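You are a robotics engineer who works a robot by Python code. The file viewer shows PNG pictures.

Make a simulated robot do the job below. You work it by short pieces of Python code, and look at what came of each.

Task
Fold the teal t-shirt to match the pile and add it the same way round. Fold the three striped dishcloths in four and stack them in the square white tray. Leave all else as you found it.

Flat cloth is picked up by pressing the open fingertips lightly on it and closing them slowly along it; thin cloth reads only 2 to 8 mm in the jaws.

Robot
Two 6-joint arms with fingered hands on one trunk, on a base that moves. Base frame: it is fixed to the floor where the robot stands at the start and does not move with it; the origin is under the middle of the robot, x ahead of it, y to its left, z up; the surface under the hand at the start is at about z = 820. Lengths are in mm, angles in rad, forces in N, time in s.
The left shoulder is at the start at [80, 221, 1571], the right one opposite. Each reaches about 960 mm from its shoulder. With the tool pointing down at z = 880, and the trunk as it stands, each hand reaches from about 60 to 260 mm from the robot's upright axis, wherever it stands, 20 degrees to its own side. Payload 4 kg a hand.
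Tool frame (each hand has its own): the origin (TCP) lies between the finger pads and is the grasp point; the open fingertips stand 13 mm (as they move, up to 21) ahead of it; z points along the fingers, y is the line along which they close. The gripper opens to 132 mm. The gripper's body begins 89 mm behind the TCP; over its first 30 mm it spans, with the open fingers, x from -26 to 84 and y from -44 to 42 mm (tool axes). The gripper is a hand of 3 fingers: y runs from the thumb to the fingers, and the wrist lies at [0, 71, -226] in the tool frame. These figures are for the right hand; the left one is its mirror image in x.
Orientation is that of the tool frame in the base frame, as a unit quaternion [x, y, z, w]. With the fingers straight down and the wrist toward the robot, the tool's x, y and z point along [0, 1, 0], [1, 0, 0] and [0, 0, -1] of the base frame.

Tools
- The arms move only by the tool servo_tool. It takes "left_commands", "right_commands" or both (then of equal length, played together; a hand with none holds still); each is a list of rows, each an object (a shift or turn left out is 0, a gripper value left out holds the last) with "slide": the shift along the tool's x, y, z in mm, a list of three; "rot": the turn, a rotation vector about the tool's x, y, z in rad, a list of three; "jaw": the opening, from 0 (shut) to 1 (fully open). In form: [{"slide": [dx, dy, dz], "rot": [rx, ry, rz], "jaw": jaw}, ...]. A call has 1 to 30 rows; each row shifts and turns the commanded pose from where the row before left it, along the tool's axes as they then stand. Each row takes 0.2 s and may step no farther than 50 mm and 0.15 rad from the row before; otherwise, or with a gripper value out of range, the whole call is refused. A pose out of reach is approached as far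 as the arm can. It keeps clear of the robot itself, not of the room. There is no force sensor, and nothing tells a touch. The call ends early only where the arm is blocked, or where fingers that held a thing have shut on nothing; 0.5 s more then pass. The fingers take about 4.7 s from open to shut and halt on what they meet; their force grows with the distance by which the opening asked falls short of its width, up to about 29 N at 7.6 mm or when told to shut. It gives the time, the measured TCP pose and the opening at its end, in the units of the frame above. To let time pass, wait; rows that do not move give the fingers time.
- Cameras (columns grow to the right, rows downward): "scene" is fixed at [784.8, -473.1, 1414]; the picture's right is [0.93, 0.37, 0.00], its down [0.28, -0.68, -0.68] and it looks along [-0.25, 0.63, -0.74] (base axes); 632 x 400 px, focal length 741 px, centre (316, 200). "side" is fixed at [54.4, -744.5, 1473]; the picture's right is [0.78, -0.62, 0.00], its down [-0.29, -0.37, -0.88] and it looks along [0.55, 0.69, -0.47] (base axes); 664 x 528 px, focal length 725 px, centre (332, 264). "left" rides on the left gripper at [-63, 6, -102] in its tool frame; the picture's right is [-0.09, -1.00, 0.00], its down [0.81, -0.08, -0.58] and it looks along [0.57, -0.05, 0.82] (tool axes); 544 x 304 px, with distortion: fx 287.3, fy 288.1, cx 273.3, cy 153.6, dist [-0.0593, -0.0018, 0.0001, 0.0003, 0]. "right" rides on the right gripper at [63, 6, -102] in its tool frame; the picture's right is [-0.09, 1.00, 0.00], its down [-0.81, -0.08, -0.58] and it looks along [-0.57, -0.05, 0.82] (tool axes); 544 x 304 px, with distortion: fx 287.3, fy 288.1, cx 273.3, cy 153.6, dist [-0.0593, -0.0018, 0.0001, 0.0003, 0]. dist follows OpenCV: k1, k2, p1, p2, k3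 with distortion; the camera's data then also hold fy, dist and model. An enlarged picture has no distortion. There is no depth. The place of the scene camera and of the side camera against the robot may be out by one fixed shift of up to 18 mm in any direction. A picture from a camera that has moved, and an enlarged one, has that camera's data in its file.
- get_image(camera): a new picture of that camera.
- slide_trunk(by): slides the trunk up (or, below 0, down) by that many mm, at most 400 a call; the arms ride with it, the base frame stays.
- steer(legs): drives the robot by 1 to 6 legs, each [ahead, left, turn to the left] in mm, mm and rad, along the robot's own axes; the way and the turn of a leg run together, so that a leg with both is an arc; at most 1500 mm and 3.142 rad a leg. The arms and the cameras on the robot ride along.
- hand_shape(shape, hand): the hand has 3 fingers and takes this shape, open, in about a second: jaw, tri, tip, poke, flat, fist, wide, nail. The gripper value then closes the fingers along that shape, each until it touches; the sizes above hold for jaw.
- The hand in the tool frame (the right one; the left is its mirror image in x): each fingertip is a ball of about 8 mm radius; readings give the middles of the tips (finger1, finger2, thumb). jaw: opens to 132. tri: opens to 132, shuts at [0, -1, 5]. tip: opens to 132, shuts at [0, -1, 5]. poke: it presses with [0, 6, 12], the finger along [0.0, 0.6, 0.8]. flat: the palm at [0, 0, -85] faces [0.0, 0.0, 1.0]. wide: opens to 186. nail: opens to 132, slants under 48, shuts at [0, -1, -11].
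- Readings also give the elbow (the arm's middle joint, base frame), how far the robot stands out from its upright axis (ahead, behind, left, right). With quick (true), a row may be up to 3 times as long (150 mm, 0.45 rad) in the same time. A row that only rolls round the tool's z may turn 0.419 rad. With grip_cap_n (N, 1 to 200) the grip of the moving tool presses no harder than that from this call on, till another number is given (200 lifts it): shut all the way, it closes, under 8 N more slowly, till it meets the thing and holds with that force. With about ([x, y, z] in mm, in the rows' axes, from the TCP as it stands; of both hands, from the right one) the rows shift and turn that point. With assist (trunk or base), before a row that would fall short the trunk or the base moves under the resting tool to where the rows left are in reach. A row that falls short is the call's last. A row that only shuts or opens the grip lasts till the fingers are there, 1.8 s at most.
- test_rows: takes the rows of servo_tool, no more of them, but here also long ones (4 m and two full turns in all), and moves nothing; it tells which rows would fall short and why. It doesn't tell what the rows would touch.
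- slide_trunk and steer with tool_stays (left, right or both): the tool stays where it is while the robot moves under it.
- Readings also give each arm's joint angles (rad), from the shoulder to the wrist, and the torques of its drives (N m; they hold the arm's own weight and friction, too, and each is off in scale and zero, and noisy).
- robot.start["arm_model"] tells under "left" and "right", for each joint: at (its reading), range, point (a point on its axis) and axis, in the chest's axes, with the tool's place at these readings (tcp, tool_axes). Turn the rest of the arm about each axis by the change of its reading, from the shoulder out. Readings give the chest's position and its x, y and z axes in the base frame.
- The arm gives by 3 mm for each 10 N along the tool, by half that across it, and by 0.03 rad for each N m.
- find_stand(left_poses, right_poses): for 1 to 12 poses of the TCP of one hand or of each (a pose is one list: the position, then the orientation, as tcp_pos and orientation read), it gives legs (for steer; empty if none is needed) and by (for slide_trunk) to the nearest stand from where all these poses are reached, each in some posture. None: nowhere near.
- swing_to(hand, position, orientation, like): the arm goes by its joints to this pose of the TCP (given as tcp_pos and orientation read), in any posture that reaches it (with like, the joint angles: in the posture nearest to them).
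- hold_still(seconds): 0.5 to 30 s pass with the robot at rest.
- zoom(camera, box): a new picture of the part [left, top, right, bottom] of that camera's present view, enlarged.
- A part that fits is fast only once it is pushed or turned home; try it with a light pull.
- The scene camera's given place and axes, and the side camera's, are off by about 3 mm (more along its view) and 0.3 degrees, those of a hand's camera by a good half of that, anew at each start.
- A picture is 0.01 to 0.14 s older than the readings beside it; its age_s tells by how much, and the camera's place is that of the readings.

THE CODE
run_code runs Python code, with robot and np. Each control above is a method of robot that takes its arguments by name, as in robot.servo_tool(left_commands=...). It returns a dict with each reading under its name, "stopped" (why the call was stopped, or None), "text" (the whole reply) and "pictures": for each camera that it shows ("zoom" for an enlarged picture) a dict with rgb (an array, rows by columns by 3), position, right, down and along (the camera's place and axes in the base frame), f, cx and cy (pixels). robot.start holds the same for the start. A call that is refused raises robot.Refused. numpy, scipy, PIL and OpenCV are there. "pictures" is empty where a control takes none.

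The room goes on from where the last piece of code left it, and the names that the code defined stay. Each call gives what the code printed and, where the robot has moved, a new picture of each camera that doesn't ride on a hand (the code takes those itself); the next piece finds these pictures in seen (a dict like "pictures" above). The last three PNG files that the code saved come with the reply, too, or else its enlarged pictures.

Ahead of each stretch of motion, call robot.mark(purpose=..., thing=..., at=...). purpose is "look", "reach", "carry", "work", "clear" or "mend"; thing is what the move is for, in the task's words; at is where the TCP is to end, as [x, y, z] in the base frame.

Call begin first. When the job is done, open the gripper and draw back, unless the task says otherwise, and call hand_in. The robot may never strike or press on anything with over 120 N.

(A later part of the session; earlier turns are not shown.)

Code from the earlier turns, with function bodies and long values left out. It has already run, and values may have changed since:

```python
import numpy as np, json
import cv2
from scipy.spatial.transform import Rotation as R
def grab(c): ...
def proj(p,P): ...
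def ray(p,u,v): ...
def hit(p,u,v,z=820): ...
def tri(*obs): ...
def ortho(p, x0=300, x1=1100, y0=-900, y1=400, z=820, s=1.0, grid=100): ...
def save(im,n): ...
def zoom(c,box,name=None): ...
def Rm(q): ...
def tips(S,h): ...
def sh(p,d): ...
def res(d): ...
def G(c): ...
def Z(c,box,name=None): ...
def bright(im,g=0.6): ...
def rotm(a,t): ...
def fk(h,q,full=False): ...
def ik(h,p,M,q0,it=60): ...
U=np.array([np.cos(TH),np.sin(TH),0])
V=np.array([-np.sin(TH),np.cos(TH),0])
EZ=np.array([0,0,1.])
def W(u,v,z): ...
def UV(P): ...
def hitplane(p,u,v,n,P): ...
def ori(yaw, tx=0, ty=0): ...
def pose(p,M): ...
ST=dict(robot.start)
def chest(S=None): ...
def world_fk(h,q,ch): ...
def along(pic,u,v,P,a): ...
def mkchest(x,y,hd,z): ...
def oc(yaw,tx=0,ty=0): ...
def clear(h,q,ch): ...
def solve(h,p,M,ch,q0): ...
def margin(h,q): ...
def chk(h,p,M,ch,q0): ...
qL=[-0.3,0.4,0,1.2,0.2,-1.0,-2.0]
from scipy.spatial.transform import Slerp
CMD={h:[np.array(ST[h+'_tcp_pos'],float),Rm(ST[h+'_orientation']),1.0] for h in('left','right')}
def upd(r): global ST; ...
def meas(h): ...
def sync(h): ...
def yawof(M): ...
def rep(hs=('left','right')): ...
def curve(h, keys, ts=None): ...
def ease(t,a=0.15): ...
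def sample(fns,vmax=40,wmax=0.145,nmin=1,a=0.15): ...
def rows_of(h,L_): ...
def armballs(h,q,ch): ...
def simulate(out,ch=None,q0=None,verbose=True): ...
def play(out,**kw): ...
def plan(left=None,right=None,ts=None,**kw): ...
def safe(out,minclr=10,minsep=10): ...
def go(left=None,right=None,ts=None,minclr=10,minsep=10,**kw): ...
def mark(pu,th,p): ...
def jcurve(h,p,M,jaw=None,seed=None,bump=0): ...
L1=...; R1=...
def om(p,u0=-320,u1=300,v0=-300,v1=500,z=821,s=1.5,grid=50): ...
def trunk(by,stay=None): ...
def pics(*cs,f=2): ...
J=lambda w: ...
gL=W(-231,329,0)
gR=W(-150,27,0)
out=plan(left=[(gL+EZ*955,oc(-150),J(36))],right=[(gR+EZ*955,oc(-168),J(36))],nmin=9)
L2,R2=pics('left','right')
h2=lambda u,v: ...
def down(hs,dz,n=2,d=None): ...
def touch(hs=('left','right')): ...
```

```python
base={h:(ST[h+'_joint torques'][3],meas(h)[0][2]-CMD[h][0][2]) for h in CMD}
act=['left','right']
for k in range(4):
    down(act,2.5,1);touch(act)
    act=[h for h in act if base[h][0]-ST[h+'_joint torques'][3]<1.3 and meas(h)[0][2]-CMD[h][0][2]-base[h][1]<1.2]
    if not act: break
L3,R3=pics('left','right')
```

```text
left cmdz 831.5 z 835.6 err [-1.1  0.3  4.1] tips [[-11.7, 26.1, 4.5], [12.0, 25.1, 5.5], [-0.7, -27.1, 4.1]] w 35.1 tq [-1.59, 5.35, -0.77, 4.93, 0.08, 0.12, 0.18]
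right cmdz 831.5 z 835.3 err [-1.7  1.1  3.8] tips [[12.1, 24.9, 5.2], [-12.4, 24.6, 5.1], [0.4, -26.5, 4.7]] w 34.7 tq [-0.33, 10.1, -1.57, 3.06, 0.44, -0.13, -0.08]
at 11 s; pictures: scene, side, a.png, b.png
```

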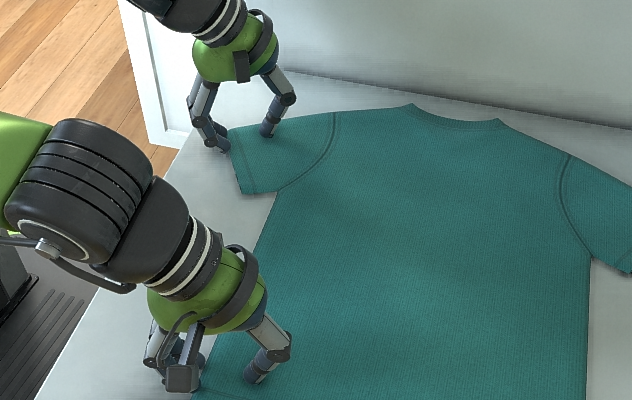

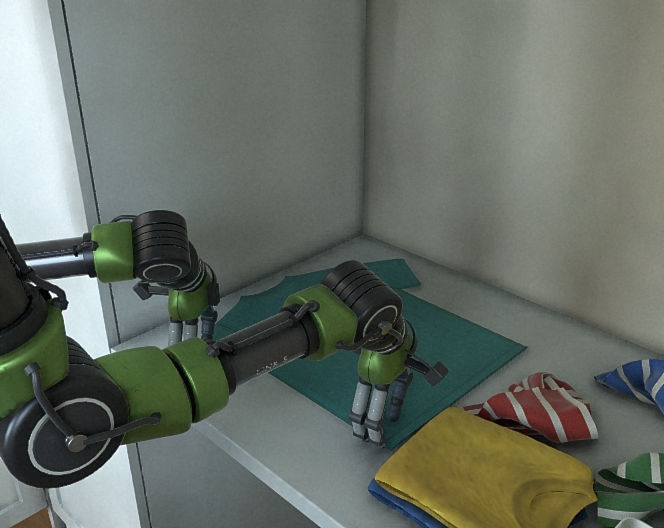

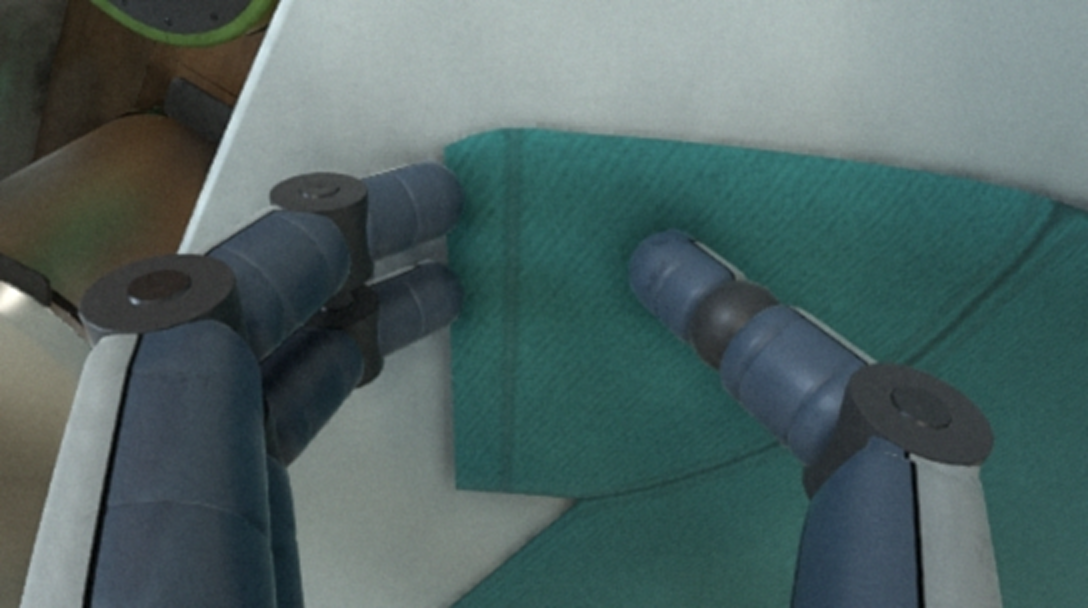

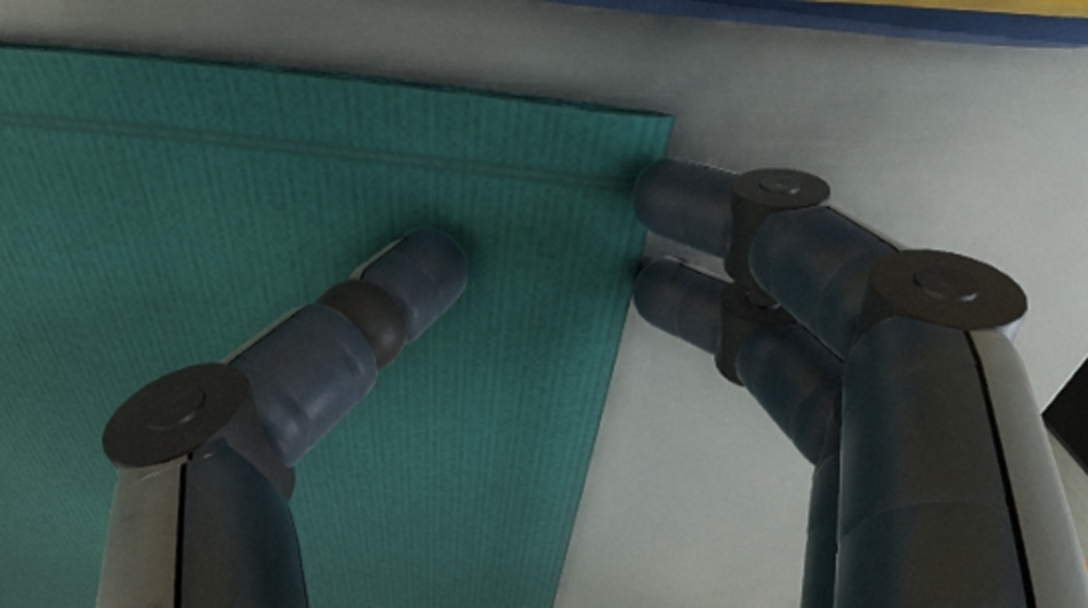

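```python
def close(hs,step=4.0,d=None,hold=3):
    w0=max(CMD[h][2] for h in hs)*132
    n=max(1,int(round((w0-13)/step)))
    out={}
    for h in hs:
        wh=CMD[h][2]*132;dd=(d or {}).get(h,np.zeros(3))
        ws=[wh+(13-wh)*(i+1)/n for i in range(n)]+[0]*(hold+1)
        out[h]=[(CMD[h][0]+dd*(1-w/wh),CMD[h][1],J(w)) for w in ws]
    return play(out)
mark('reach','teal t-shirt',gR+EZ*833)
close(['left','right']);touch()
L3,R3=pics('left','right')
```

```text
left cmdz 831.5 z 832.5 err [-1.3  0.7  1. ] tips [[-12.3, 8.9, 3.1], [12.2, 8.1, 2.8], [-0.7, -6.9, 0.0]] w 11.3 tq [-1.11, 6.76, -0.92, 7.09, -0.53, 0.17, 0.06]
right cmdz 831.5 z 833.3 err [-2.2  1.2  1.8] tips [[12.7, 7.0, 2.1], [-11.8, 8.3, 2.9], [0.3, -7.1, 0.2]] w 10.9 tq [0.54, 11.72, -1.41, 5.33, 0.33, 0.11, -0.07]
at 14 s; pictures: scene, side, a.png, b.png
```

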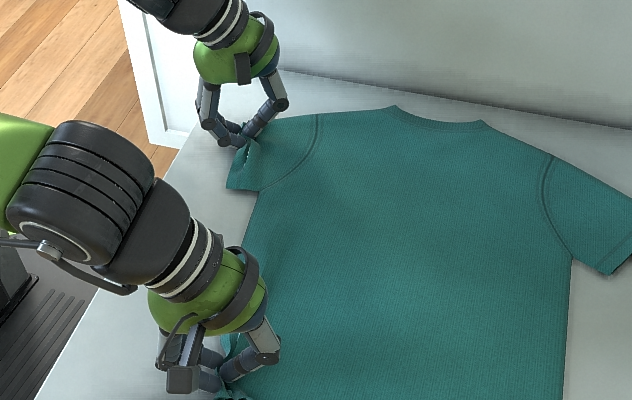

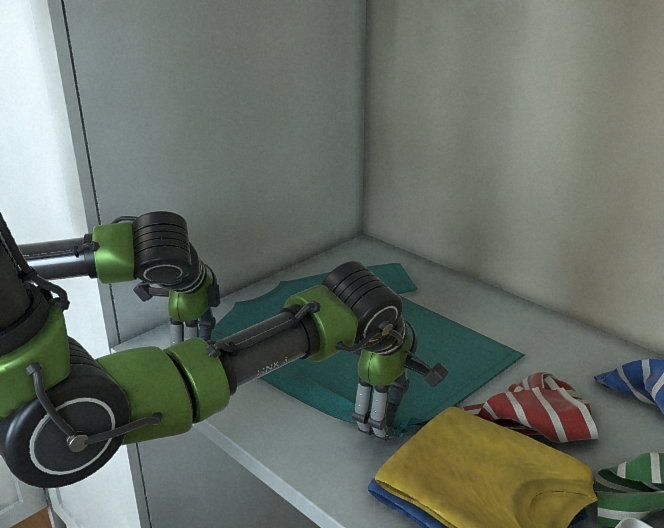

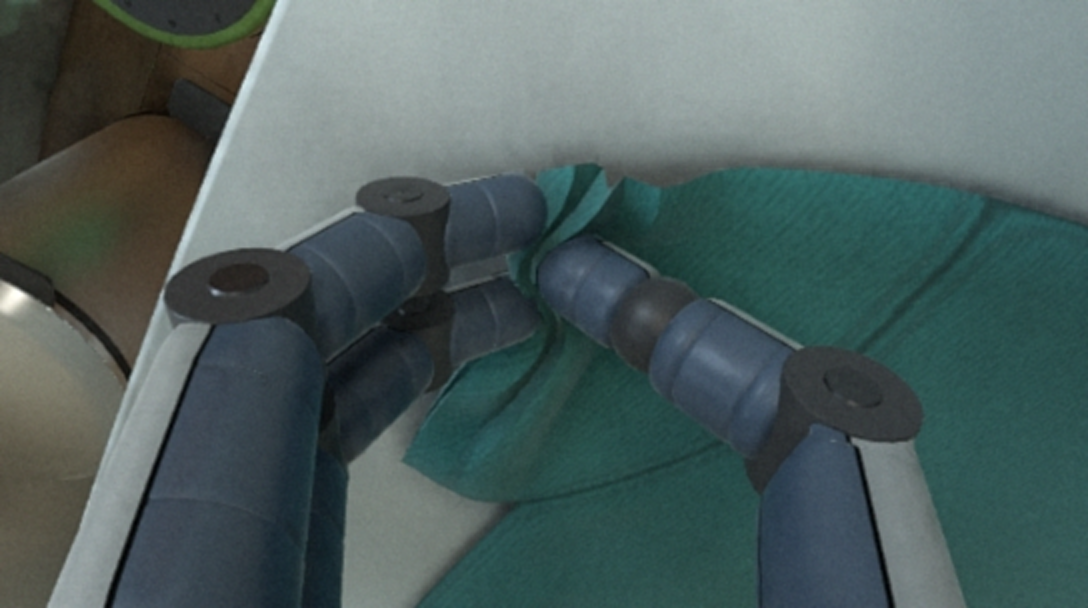

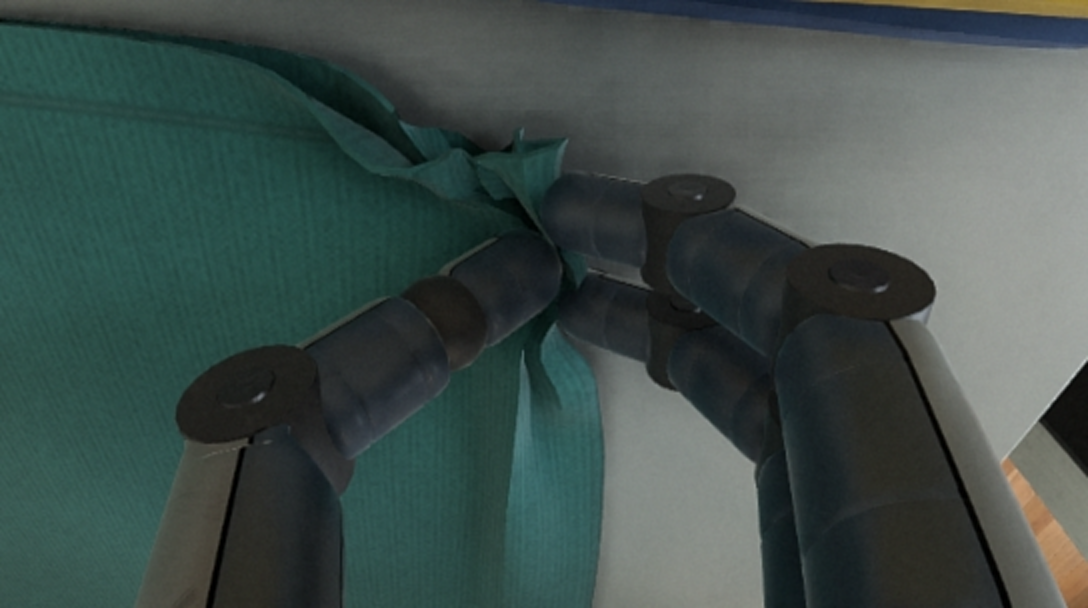

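```python
def rel(h,du=0,dv=0,dz=0): return CMD[h][0]+du*U+dv*V+dz*EZ
k={h:[(rel(h,-25,0,12),None,None),(rel(h,-150,0,16),None,None)] for h in CMD}
mark('work','teal t-shirt',k['right'][-1][0])
go(left=k['left'],right=k['right'],vmax=18);rep()
sc=G('scene');sd=G('side')
save(om(sc,-420,200,-100,500,z=823),'a.png');save(om(sd,-420,200,-100,500,z=823),'b.png')
```

```text
rows 11 [ikerr,jmargin,clear,dq] {'left': [0, 0.46, (64, 'cam/left'), 0.05], 'right': [0, 0.26, (192, 'wrist/top'), 0.07]} sep 171 {'left': [-0.84, -0.36, 0.0, 1.97, -0.69, -1.55, -1.67], 'right': [0.05, -0.28, 0.0, 1.91, 0.29, -0.99, 2.69]}
left uvz [-382.1  330.1  848.2] err [-1.2  1.   0.7] ang 0.004 w 10.6 tipz [845.1 845.4 848.2] q [-0.845, -0.365, 0.0, 1.979, -0.696, -1.555, -1.662] clr (107, 'thumb/left')
right uvz [-299.6   28.4  848.5] err [-1.7  1.2  1. ] ang 0.004 w 10.3 tipz [846.3 846.4 848.3] q [0.044, -0.297, 0.0, 1.929, 0.29, -0.986, 2.688] clr (218, 'wrist/top')
t 16.8 chest [1.4, -0.1, 1460.9]
at 17 s; pictures: scene, side, a.png, b.png
```

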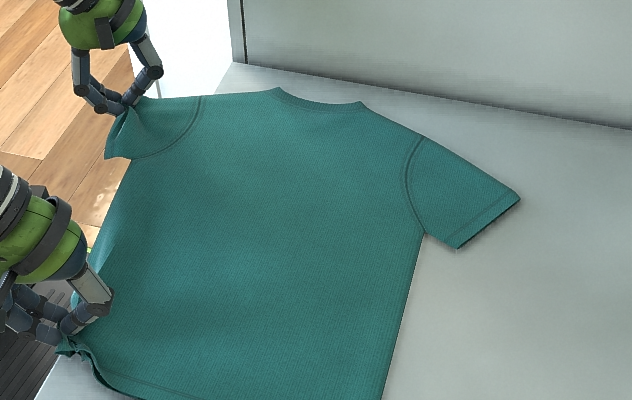

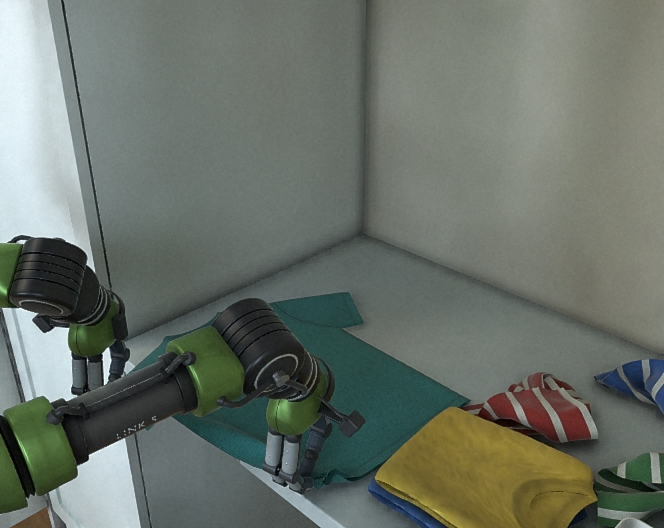

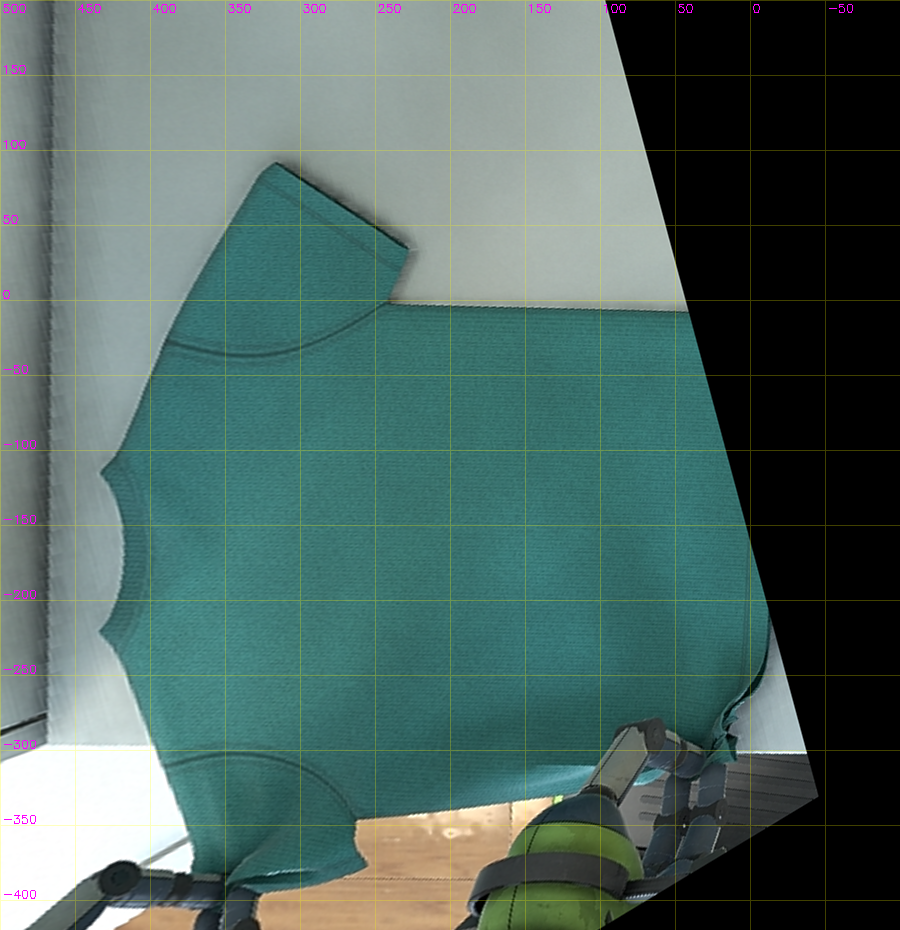

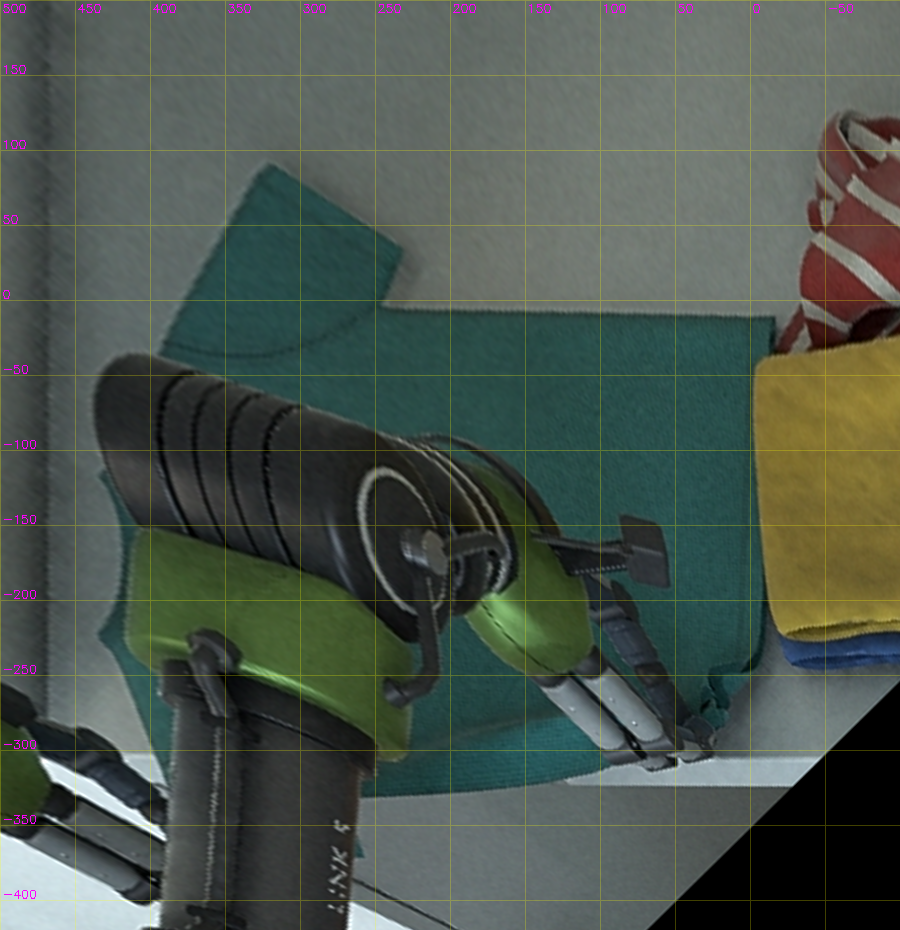

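```python
def arc(h,pe,Me,H,z0=None):
    p0,M0,j=CMD[h];sl=Slerp([0,1],R.from_matrix(np.array([M0,Me])))
    def fn(t):
        s=(1-np.cos(np.pi*t))/2;s=0.75*s+0.25*t
        return p0+(pe-p0)*s+EZ*H*np.sin(np.pi*t)**0.9 if 0<t<1 else (p0 if t<=0 else pe),sl(t).as_matrix(),j
    return fn
eL=W(-136,322,849);eR=W(-229,24,847)
out=sample({'left':arc('left',eL,oc(-185,-22),85),'right':arc('right',eR,oc(-170,-22),22)},vmax=24)
assert safe(out)
t=robot.test_rows(**{h+'_commands':rows_of(h,out[h]) for h in out})['text'];print(t);assert 'short' not in t
mark('work','teal t-shirt',eL);play(out);rep()
sc=G('scene');save(om(sc,-420,200,-100,500,z=826),'c.png');L4,R4=pics('left','right')
```

```text
rows 18 [ikerr,jmargin,clear,dq] {'left': [0, 0.15, (33, 'fore/left'), 0.11], 'right': [0, 0.11, (214, 'fore/top'), 0.04]} sep 172 {'left': [-0.24, 0.33, 0.0, 1.25, -0.09, -1.28, -2.86], 'right': [-0.05, 0.13, 0.0, 1.51, 0.08, -1.34, 2.89]}
every row is in reach
left fingertips at the last pose, as now bent (base frame): [[535.0, 115.0, 850.0], [536.0, 91.0, 850.0], [550.0, 103.0, 847.0]]
right fingertips at the last pose, as now bent (base frame): [[484.0, -218.0, 849.0], [477.0, -195.0, 849.0], [492.0, -202.0, 846.0]]
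left uvz [-136.8  322.7  850.1] err [-0.9  0.6  1.1] ang 0.001 w 9.5 tipz [850.2 850.5 847.6] q [-0.239, 0.311, 0.0, 1.288, -0.089, -1.292, -2.857] clr (34, 'fore/left')
right uvz [-231.    25.1  848.3] err [-2.1  0.9  1.3] ang 0.002 w 10.2 tipz [849.  848.8 845.8] q [-0.056, 0.108, 0.0, 1.552, 0.073, -1.353, 2.894] clr (215, 'fore/top')
t 21.3 chest [3.6, -0.3, 1460.9]
at 22 s; pictures: scene, side, c.png, a.png, b.png
```

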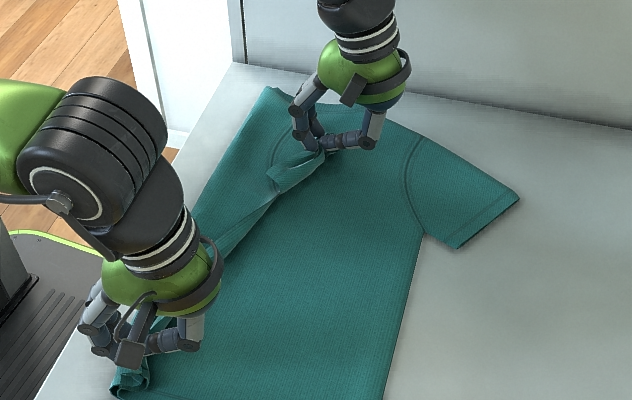

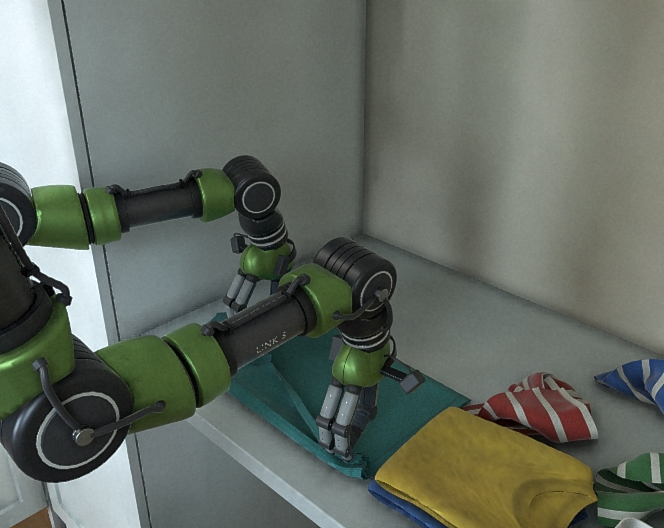

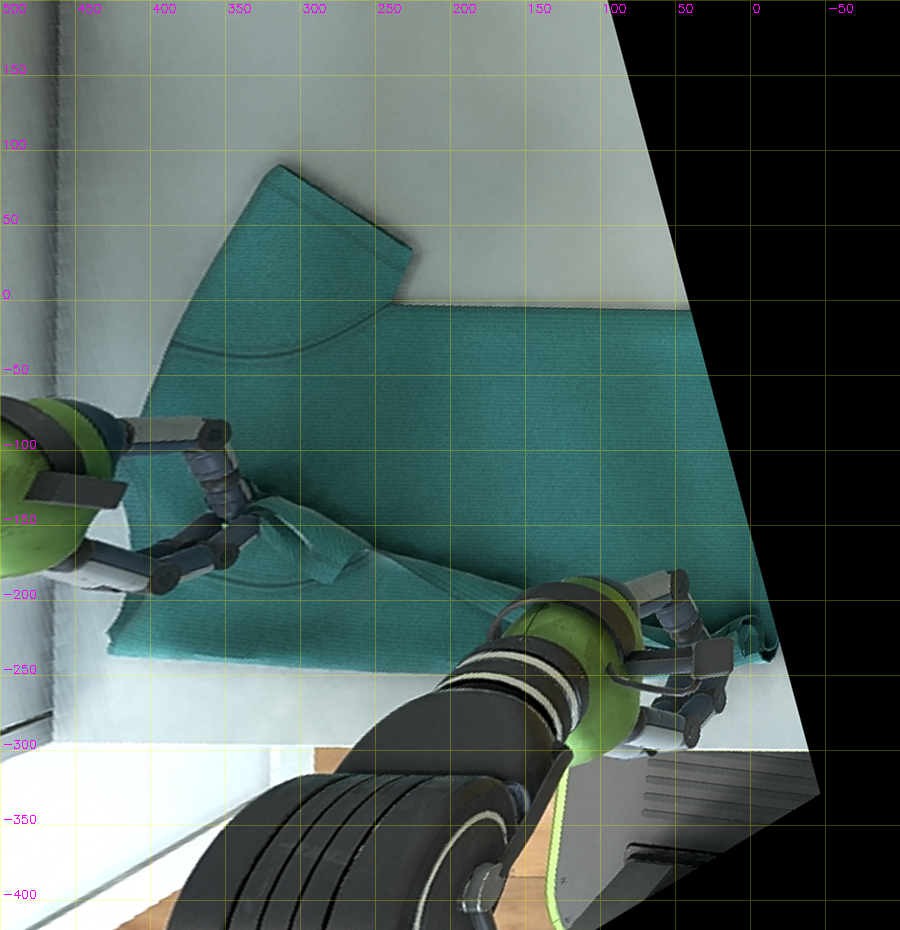

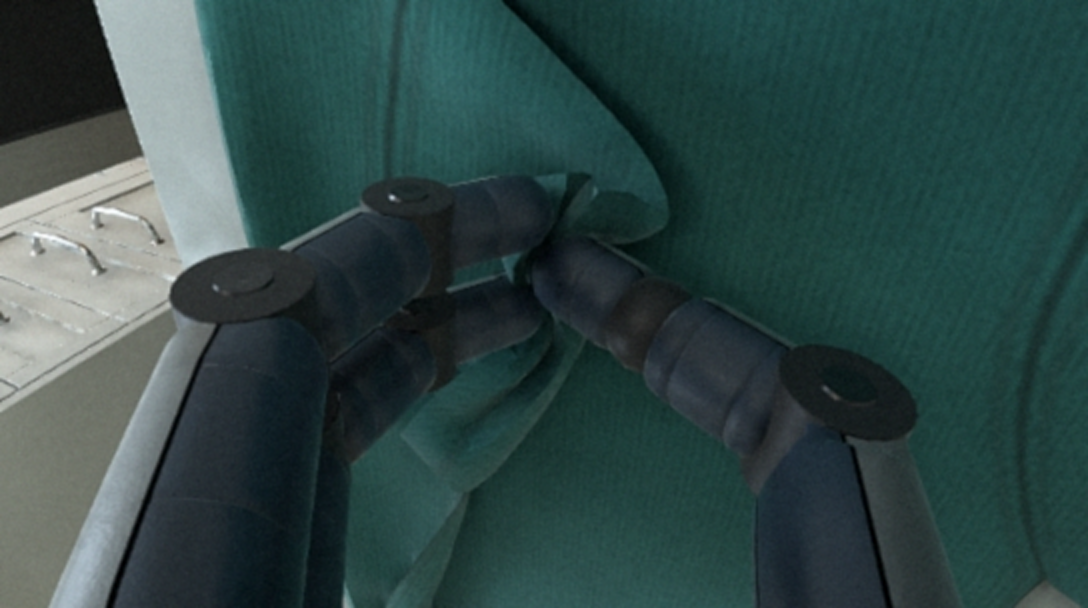

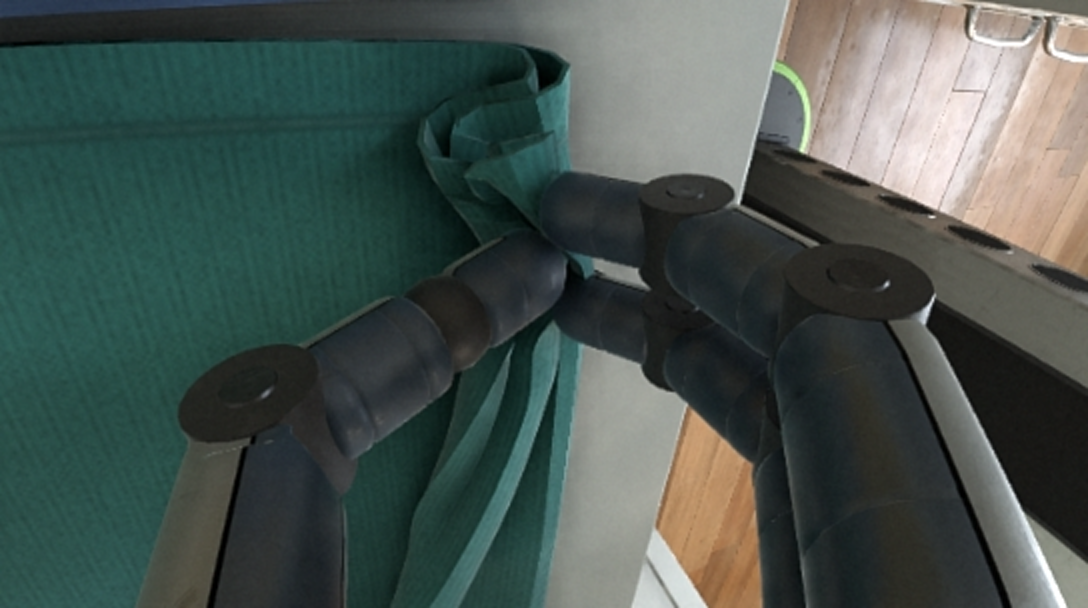

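```python
mark('mend','teal t-shirt',rel('right',24,0,4))
go(right=[(rel('right',24,0,4),oc(-170,-10),J(48))],nmin=8);rep()
sc=G('scene');save(om(sc,-420,200,-100,500,z=826),'c.png');L4,R4=pics('left','right')
```

```text
rows 8 [ikerr,jmargin,clear,dq] {'right': [0, 0.11, (214, 'fore/top'), 0.03]} sep 199 {'right': [-0.02, 0.06, 0.0, 1.61, 0.15, -1.17, 2.85]}
left uvz [-136.8  322.6  850. ] err [-0.9  0.5  1. ] ang 0.001 w 9.5 tipz [850.1 850.4 847.5] q [-0.239, 0.311, 0.0, 1.288, -0.089, -1.292, -2.857] clr (34, 'fore/left')
right uvz [-207.4   25.1  852. ] err [-2.5  0.8  1. ] ang 0.004 w 48.6 tipz [851.7 852.5 842.3] q [-0.026, 0.045, 0.0, 1.634, 0.148, -1.178, 2.85] clr (218, 'fore/top')
t 24.3 chest [3.4, -0.4, 1460.9]
at 24 s; pictures: scene, side, c.png, a.png, b.png
```

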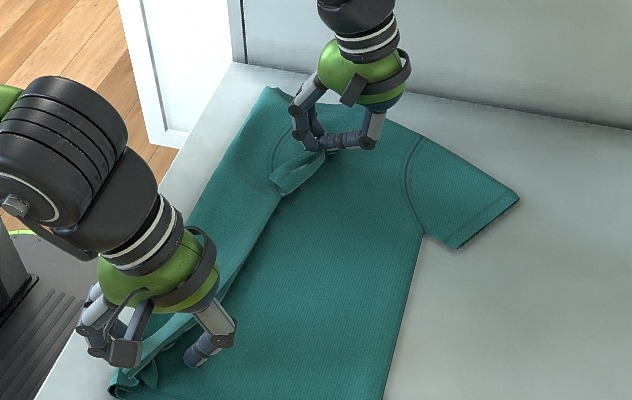

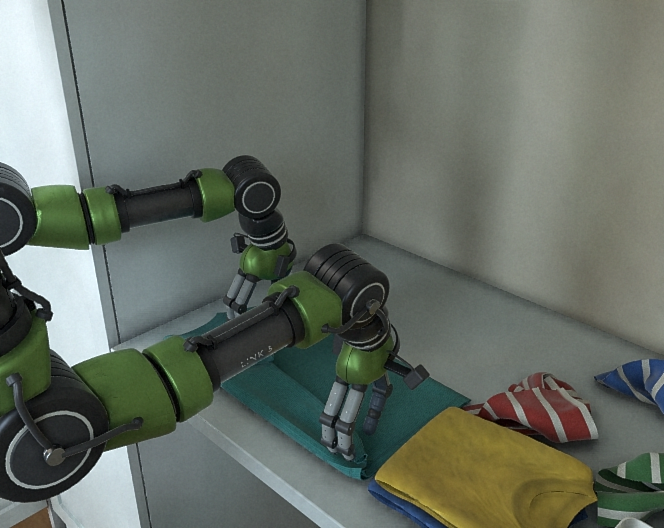

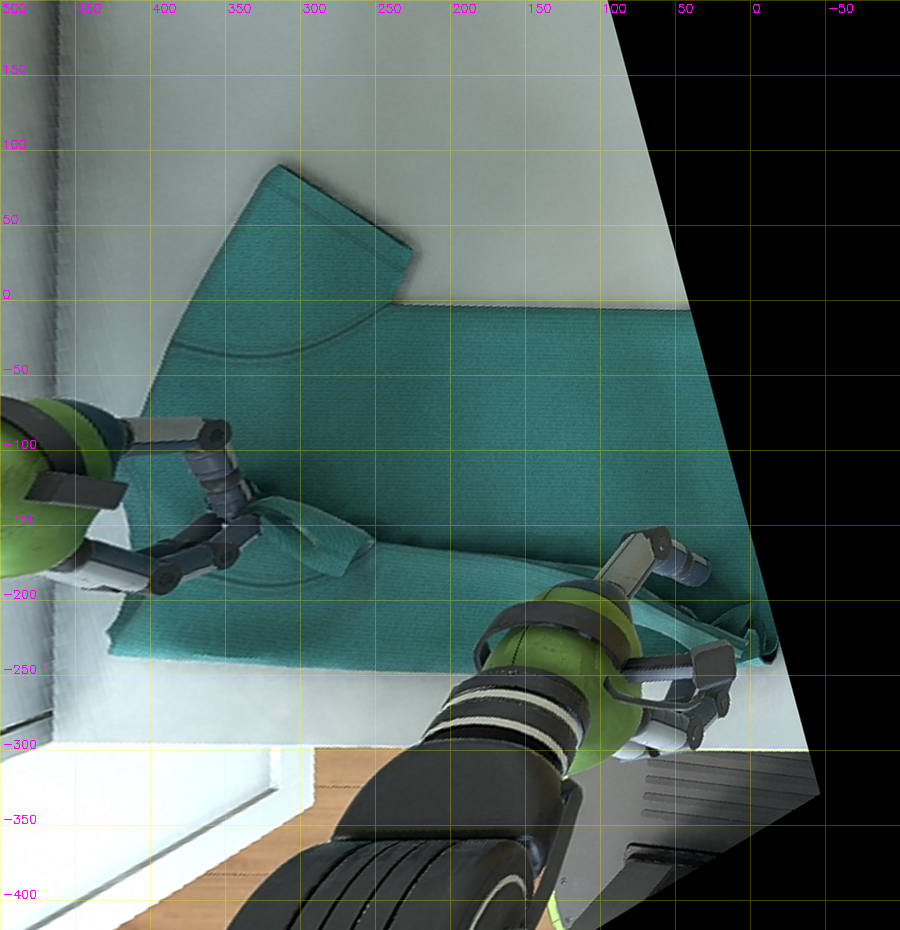

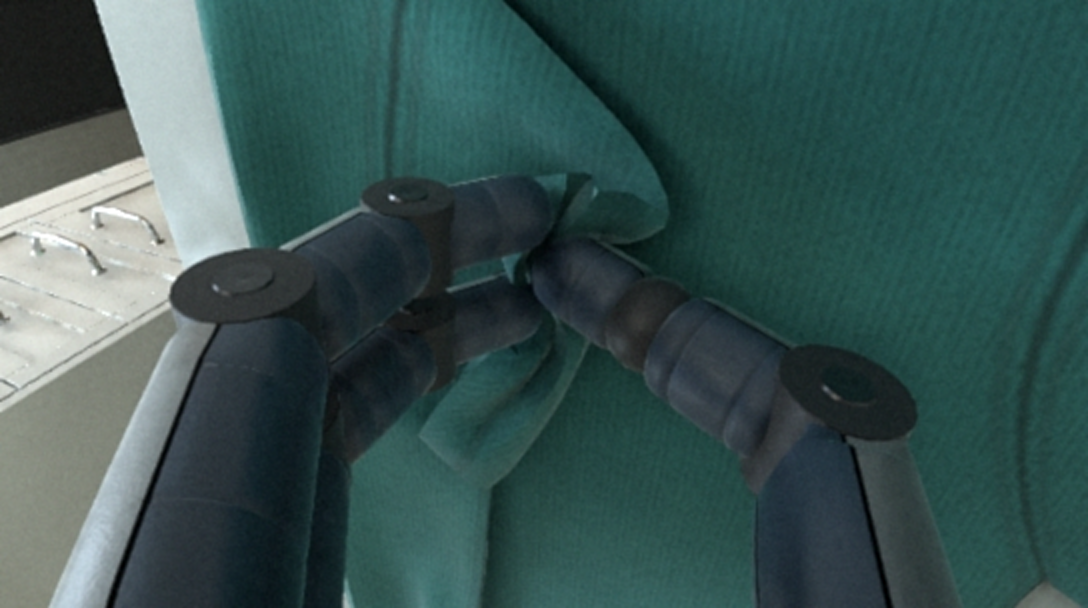

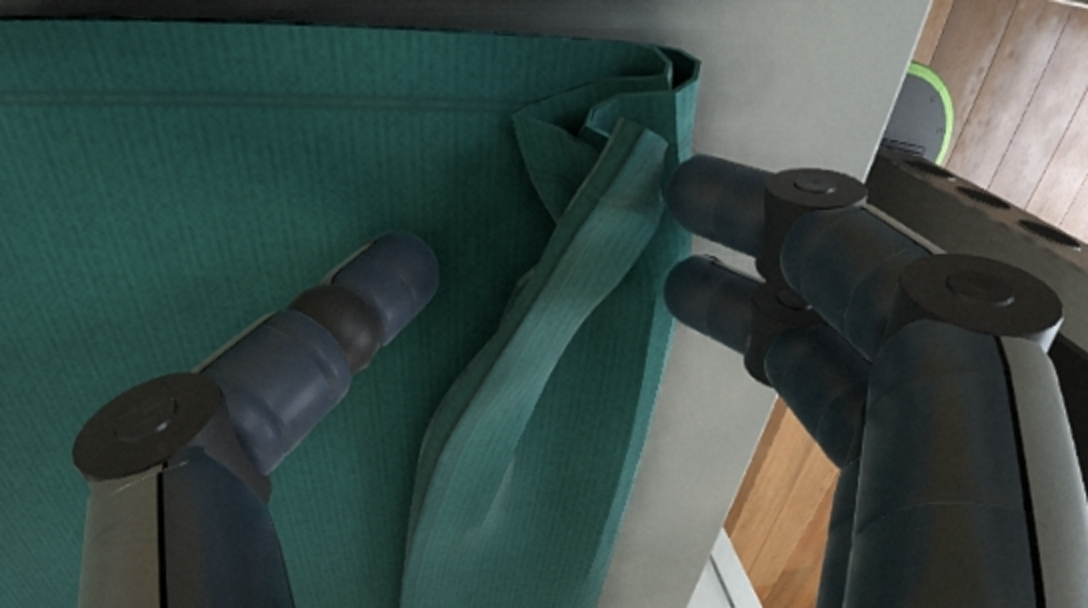

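```python
a=Z('scene',[85,320,211,400],'a.png');b=Z('side',[310,415,410,495],'b.png');c=Z('right',[210,0,400,180],'c.png')
```

```text
at 24 s; pictures: a.png, b.png, c.png
```

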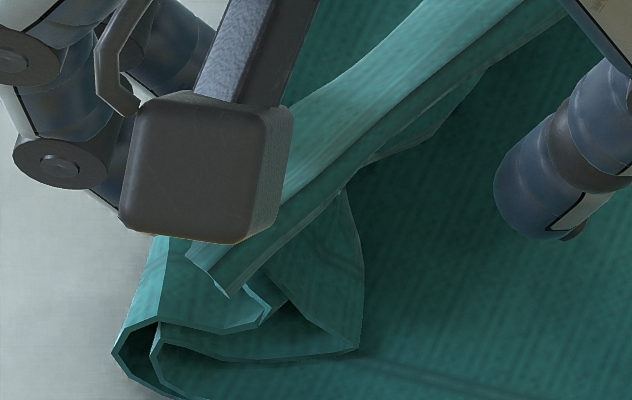

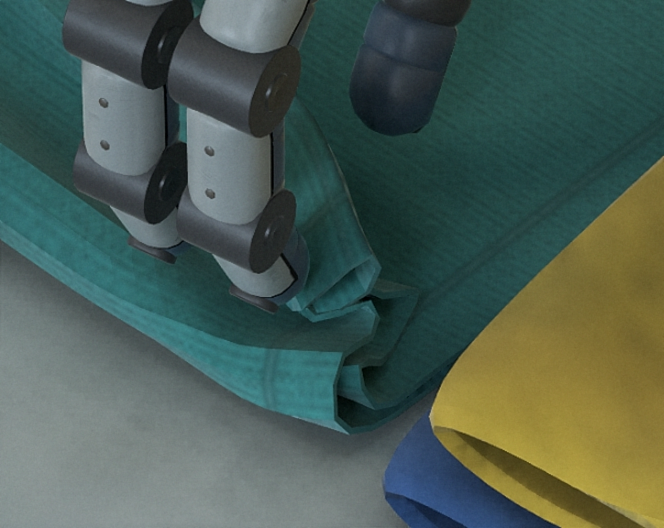

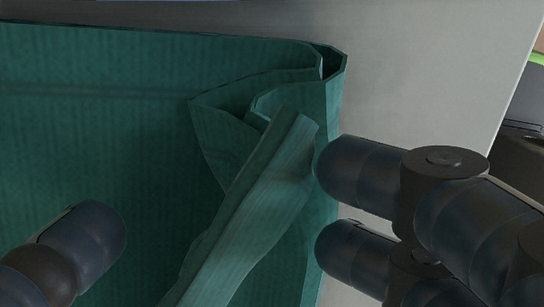

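```python
def T(*o):
    X,e=tri(*o);return UV(X),e
print('seam end',T((a,228,296),(b,378,268),(c,283,105)))
print('lip back',T((a,186,254),(b,302,310),(c,318,125)))
print('inner tip',T((a,359,349),(b,419,291),(c,188,101)))
print('fold outer',T((a,112,352),(b,335,425),(c,347,57)))
print('fold top',T((a,158,319),(b,341,351),(c,325,82)))
print('mid',T((a,262,325),(b,376,315),(c,251,110)))
print([UV(t) for t in tips(ST,'right')])
for z in (840,850): print([UV(hit(R4,*h2(*u),z)).round().tolist() for u in [(620,120),(560,220),(500,320),(430,430),(410,520)]])
```

```text
seam end (array([-219.7,   -6.3,  847.2]), [2.4, 1.8, 1.0])
lip back (array([-232.5,    1.1,  840.7]), [1.4, 1.6, 0.8])
inner tip (array([-2.012e+02, -5.000e-01,  8.257e+02]), [1.7, 1.4, 0.6])
fold outer (array([-241.4,  -14.4,  829.3]), [1.3, 0.6, 0.8])
fold top (array([-233.1,   -9.5,  837.8]), [2.1, 1.7, 0.6])
mid (array([-216.9,   -2.3,  831.8]), [2.6, 0.7, 2.1])
[array([-236.2,    7.4,  851.7]), array([-241. ,   31.6,  852.5]), array([-175.8,   30.7,  842.3])]
[[-222.0, -4.0, 840.0], [-212.0, 19.0, 840.0], [-199.0, 45.0, 840.0], [-181.0, 81.0, 840.0], [-174.0, 120.0, 840.0]]
[[-219.0, -6.0, 850.0], [-209.0, 14.0, 850.0], [-198.0, 38.0, 850.0], [-182.0, 71.0, 850.0], [-175.0, 106.0, 850.0]]
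at 24 s; pictures: none, as the robot has not moved
```

```python
mark('mend','teal t-shirt',W(-219,12,848))
p0=CMD['right'][0].copy();pe=W(-219,12,848);M0=CMD['right'][1];Me=oc(-172,-6);sl=Slerp([0,1],R.from_matrix(np.array([M0,Me])))
ws=[43,38,33,28,23,18,13,0,0,0,0]
seq=[]
for i,w in enumerate(ws):
    s=min(1,(48-w)/36);sv=min(1,(i+1)/3)
    seq.append((p0+U*((pe-p0)@U)*s+V*((pe-p0)@V)*sv+EZ*(pe-p0)[2]*sv,sl(sv).as_matrix(),J(w)))
assert safe({'right':seq});play({'right':seq});rep(['right'])
a=Z('scene',[85,320,211,400],'a.png');b=Z('side',[310,415,410,495],'b.png');c=Z('right',[180,0,400,200],'c.png')
```

```text
rows 11 [ikerr,jmargin,clear,dq] {'right': [0, 0.16, (213, 'fore/top'), 0.04]} sep 220 {'right': [0.02, -0.01, 0.0, 1.68, 0.17, -1.1, 2.83]}
right uvz [-220.7   13.1  849.2] err [-1.9  0.9  1.2] ang 0.005 w 10.3 tipz [847.9 847.8 849.8] q [0.016, -0.028, 0.0, 1.7, 0.175, -1.107, 2.829] clr (216, 'fore/top')
t 26.9 chest [3.3, -0.4, 1460.9]
at 27 s; pictures: scene, side, a.png, b.png, c.png
```

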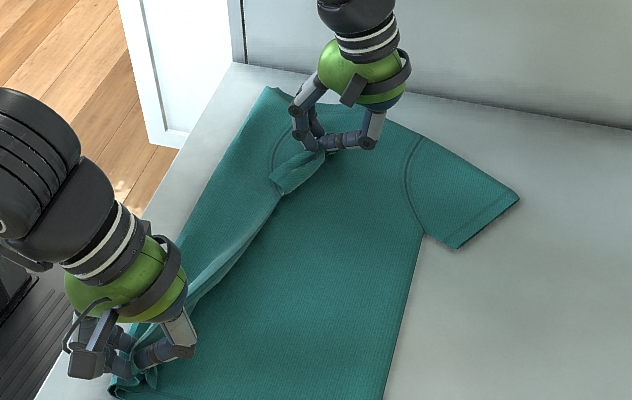

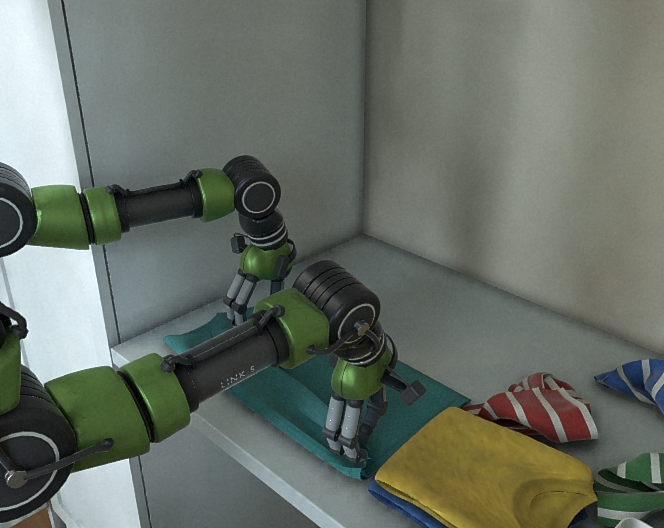

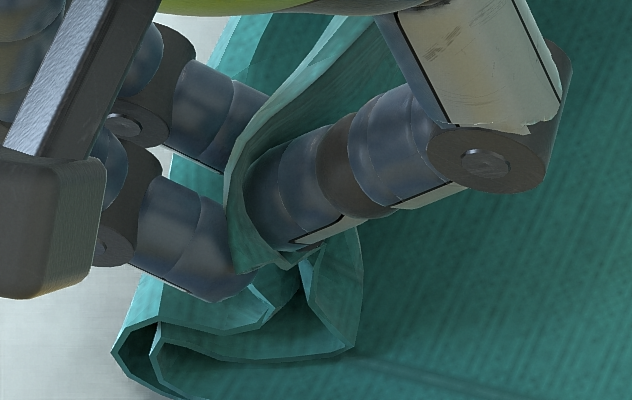

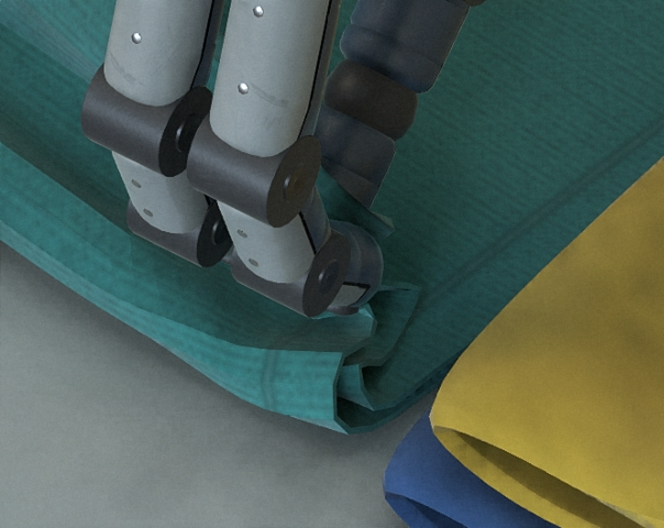

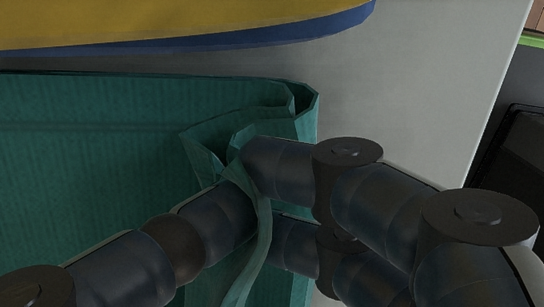

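```python
mark('mend','teal t-shirt',W(-312,325,900))
go(left=[(W(-175,322,893),oc(-180,-15),None),(W(-245,323,918),oc(-172,-5),None),(W(-312,325,900),oc(-165,5),None)],
   right=[(W(-235,10,872),oc(-172,-6),None),(W(-268,10,882),oc(-172,-3),None),(W(-303,10,870),oc(-172,3),None)],ts=[.33,.66,1],vmax=22);rep()
sc=G('scene');save(om(sc,-420,200,-100,500,z=823),'c.png');L4,R4=pics('left','right')
```

```text
rows 14 [ikerr,jmargin,clear,dq] {'left': [0, 0.15, (34, 'fore/left'), 0.11], 'right': [0, 0.17, (215, 'fore/top'), 0.04]} sep 195 {'left': [-0.69, -0.3, 0.0, 2.06, -0.69, -1.37, -2.07], 'right': [0.11, -0.32, 0.0, 2.0, 0.3, -0.98, 2.69]}
left uvz [-312.6  326.   900.7] err [-0.7  0.9  0.7] ang 0.004 w 9.3 tipz [896.8 896.3 900.8] q [-0.691, -0.305, 0.0, 2.068, -0.684, -1.375, -2.068] clr (72, 'cam/left')
right uvz [-305.1   11.5  870.9] err [-2.2  1.2  0.9] ang 0.002 w 10.2 tipz [868.5 868.3 872.3] q [0.105, -0.339, 0.0, 2.014, 0.3, -0.981, 2.695] clr (241, 'wrist/top')
t 30.4 chest [1.5, -0.2, 1460.9]
at 31 s; pictures: scene, side, c.png, a.png, b.png
```

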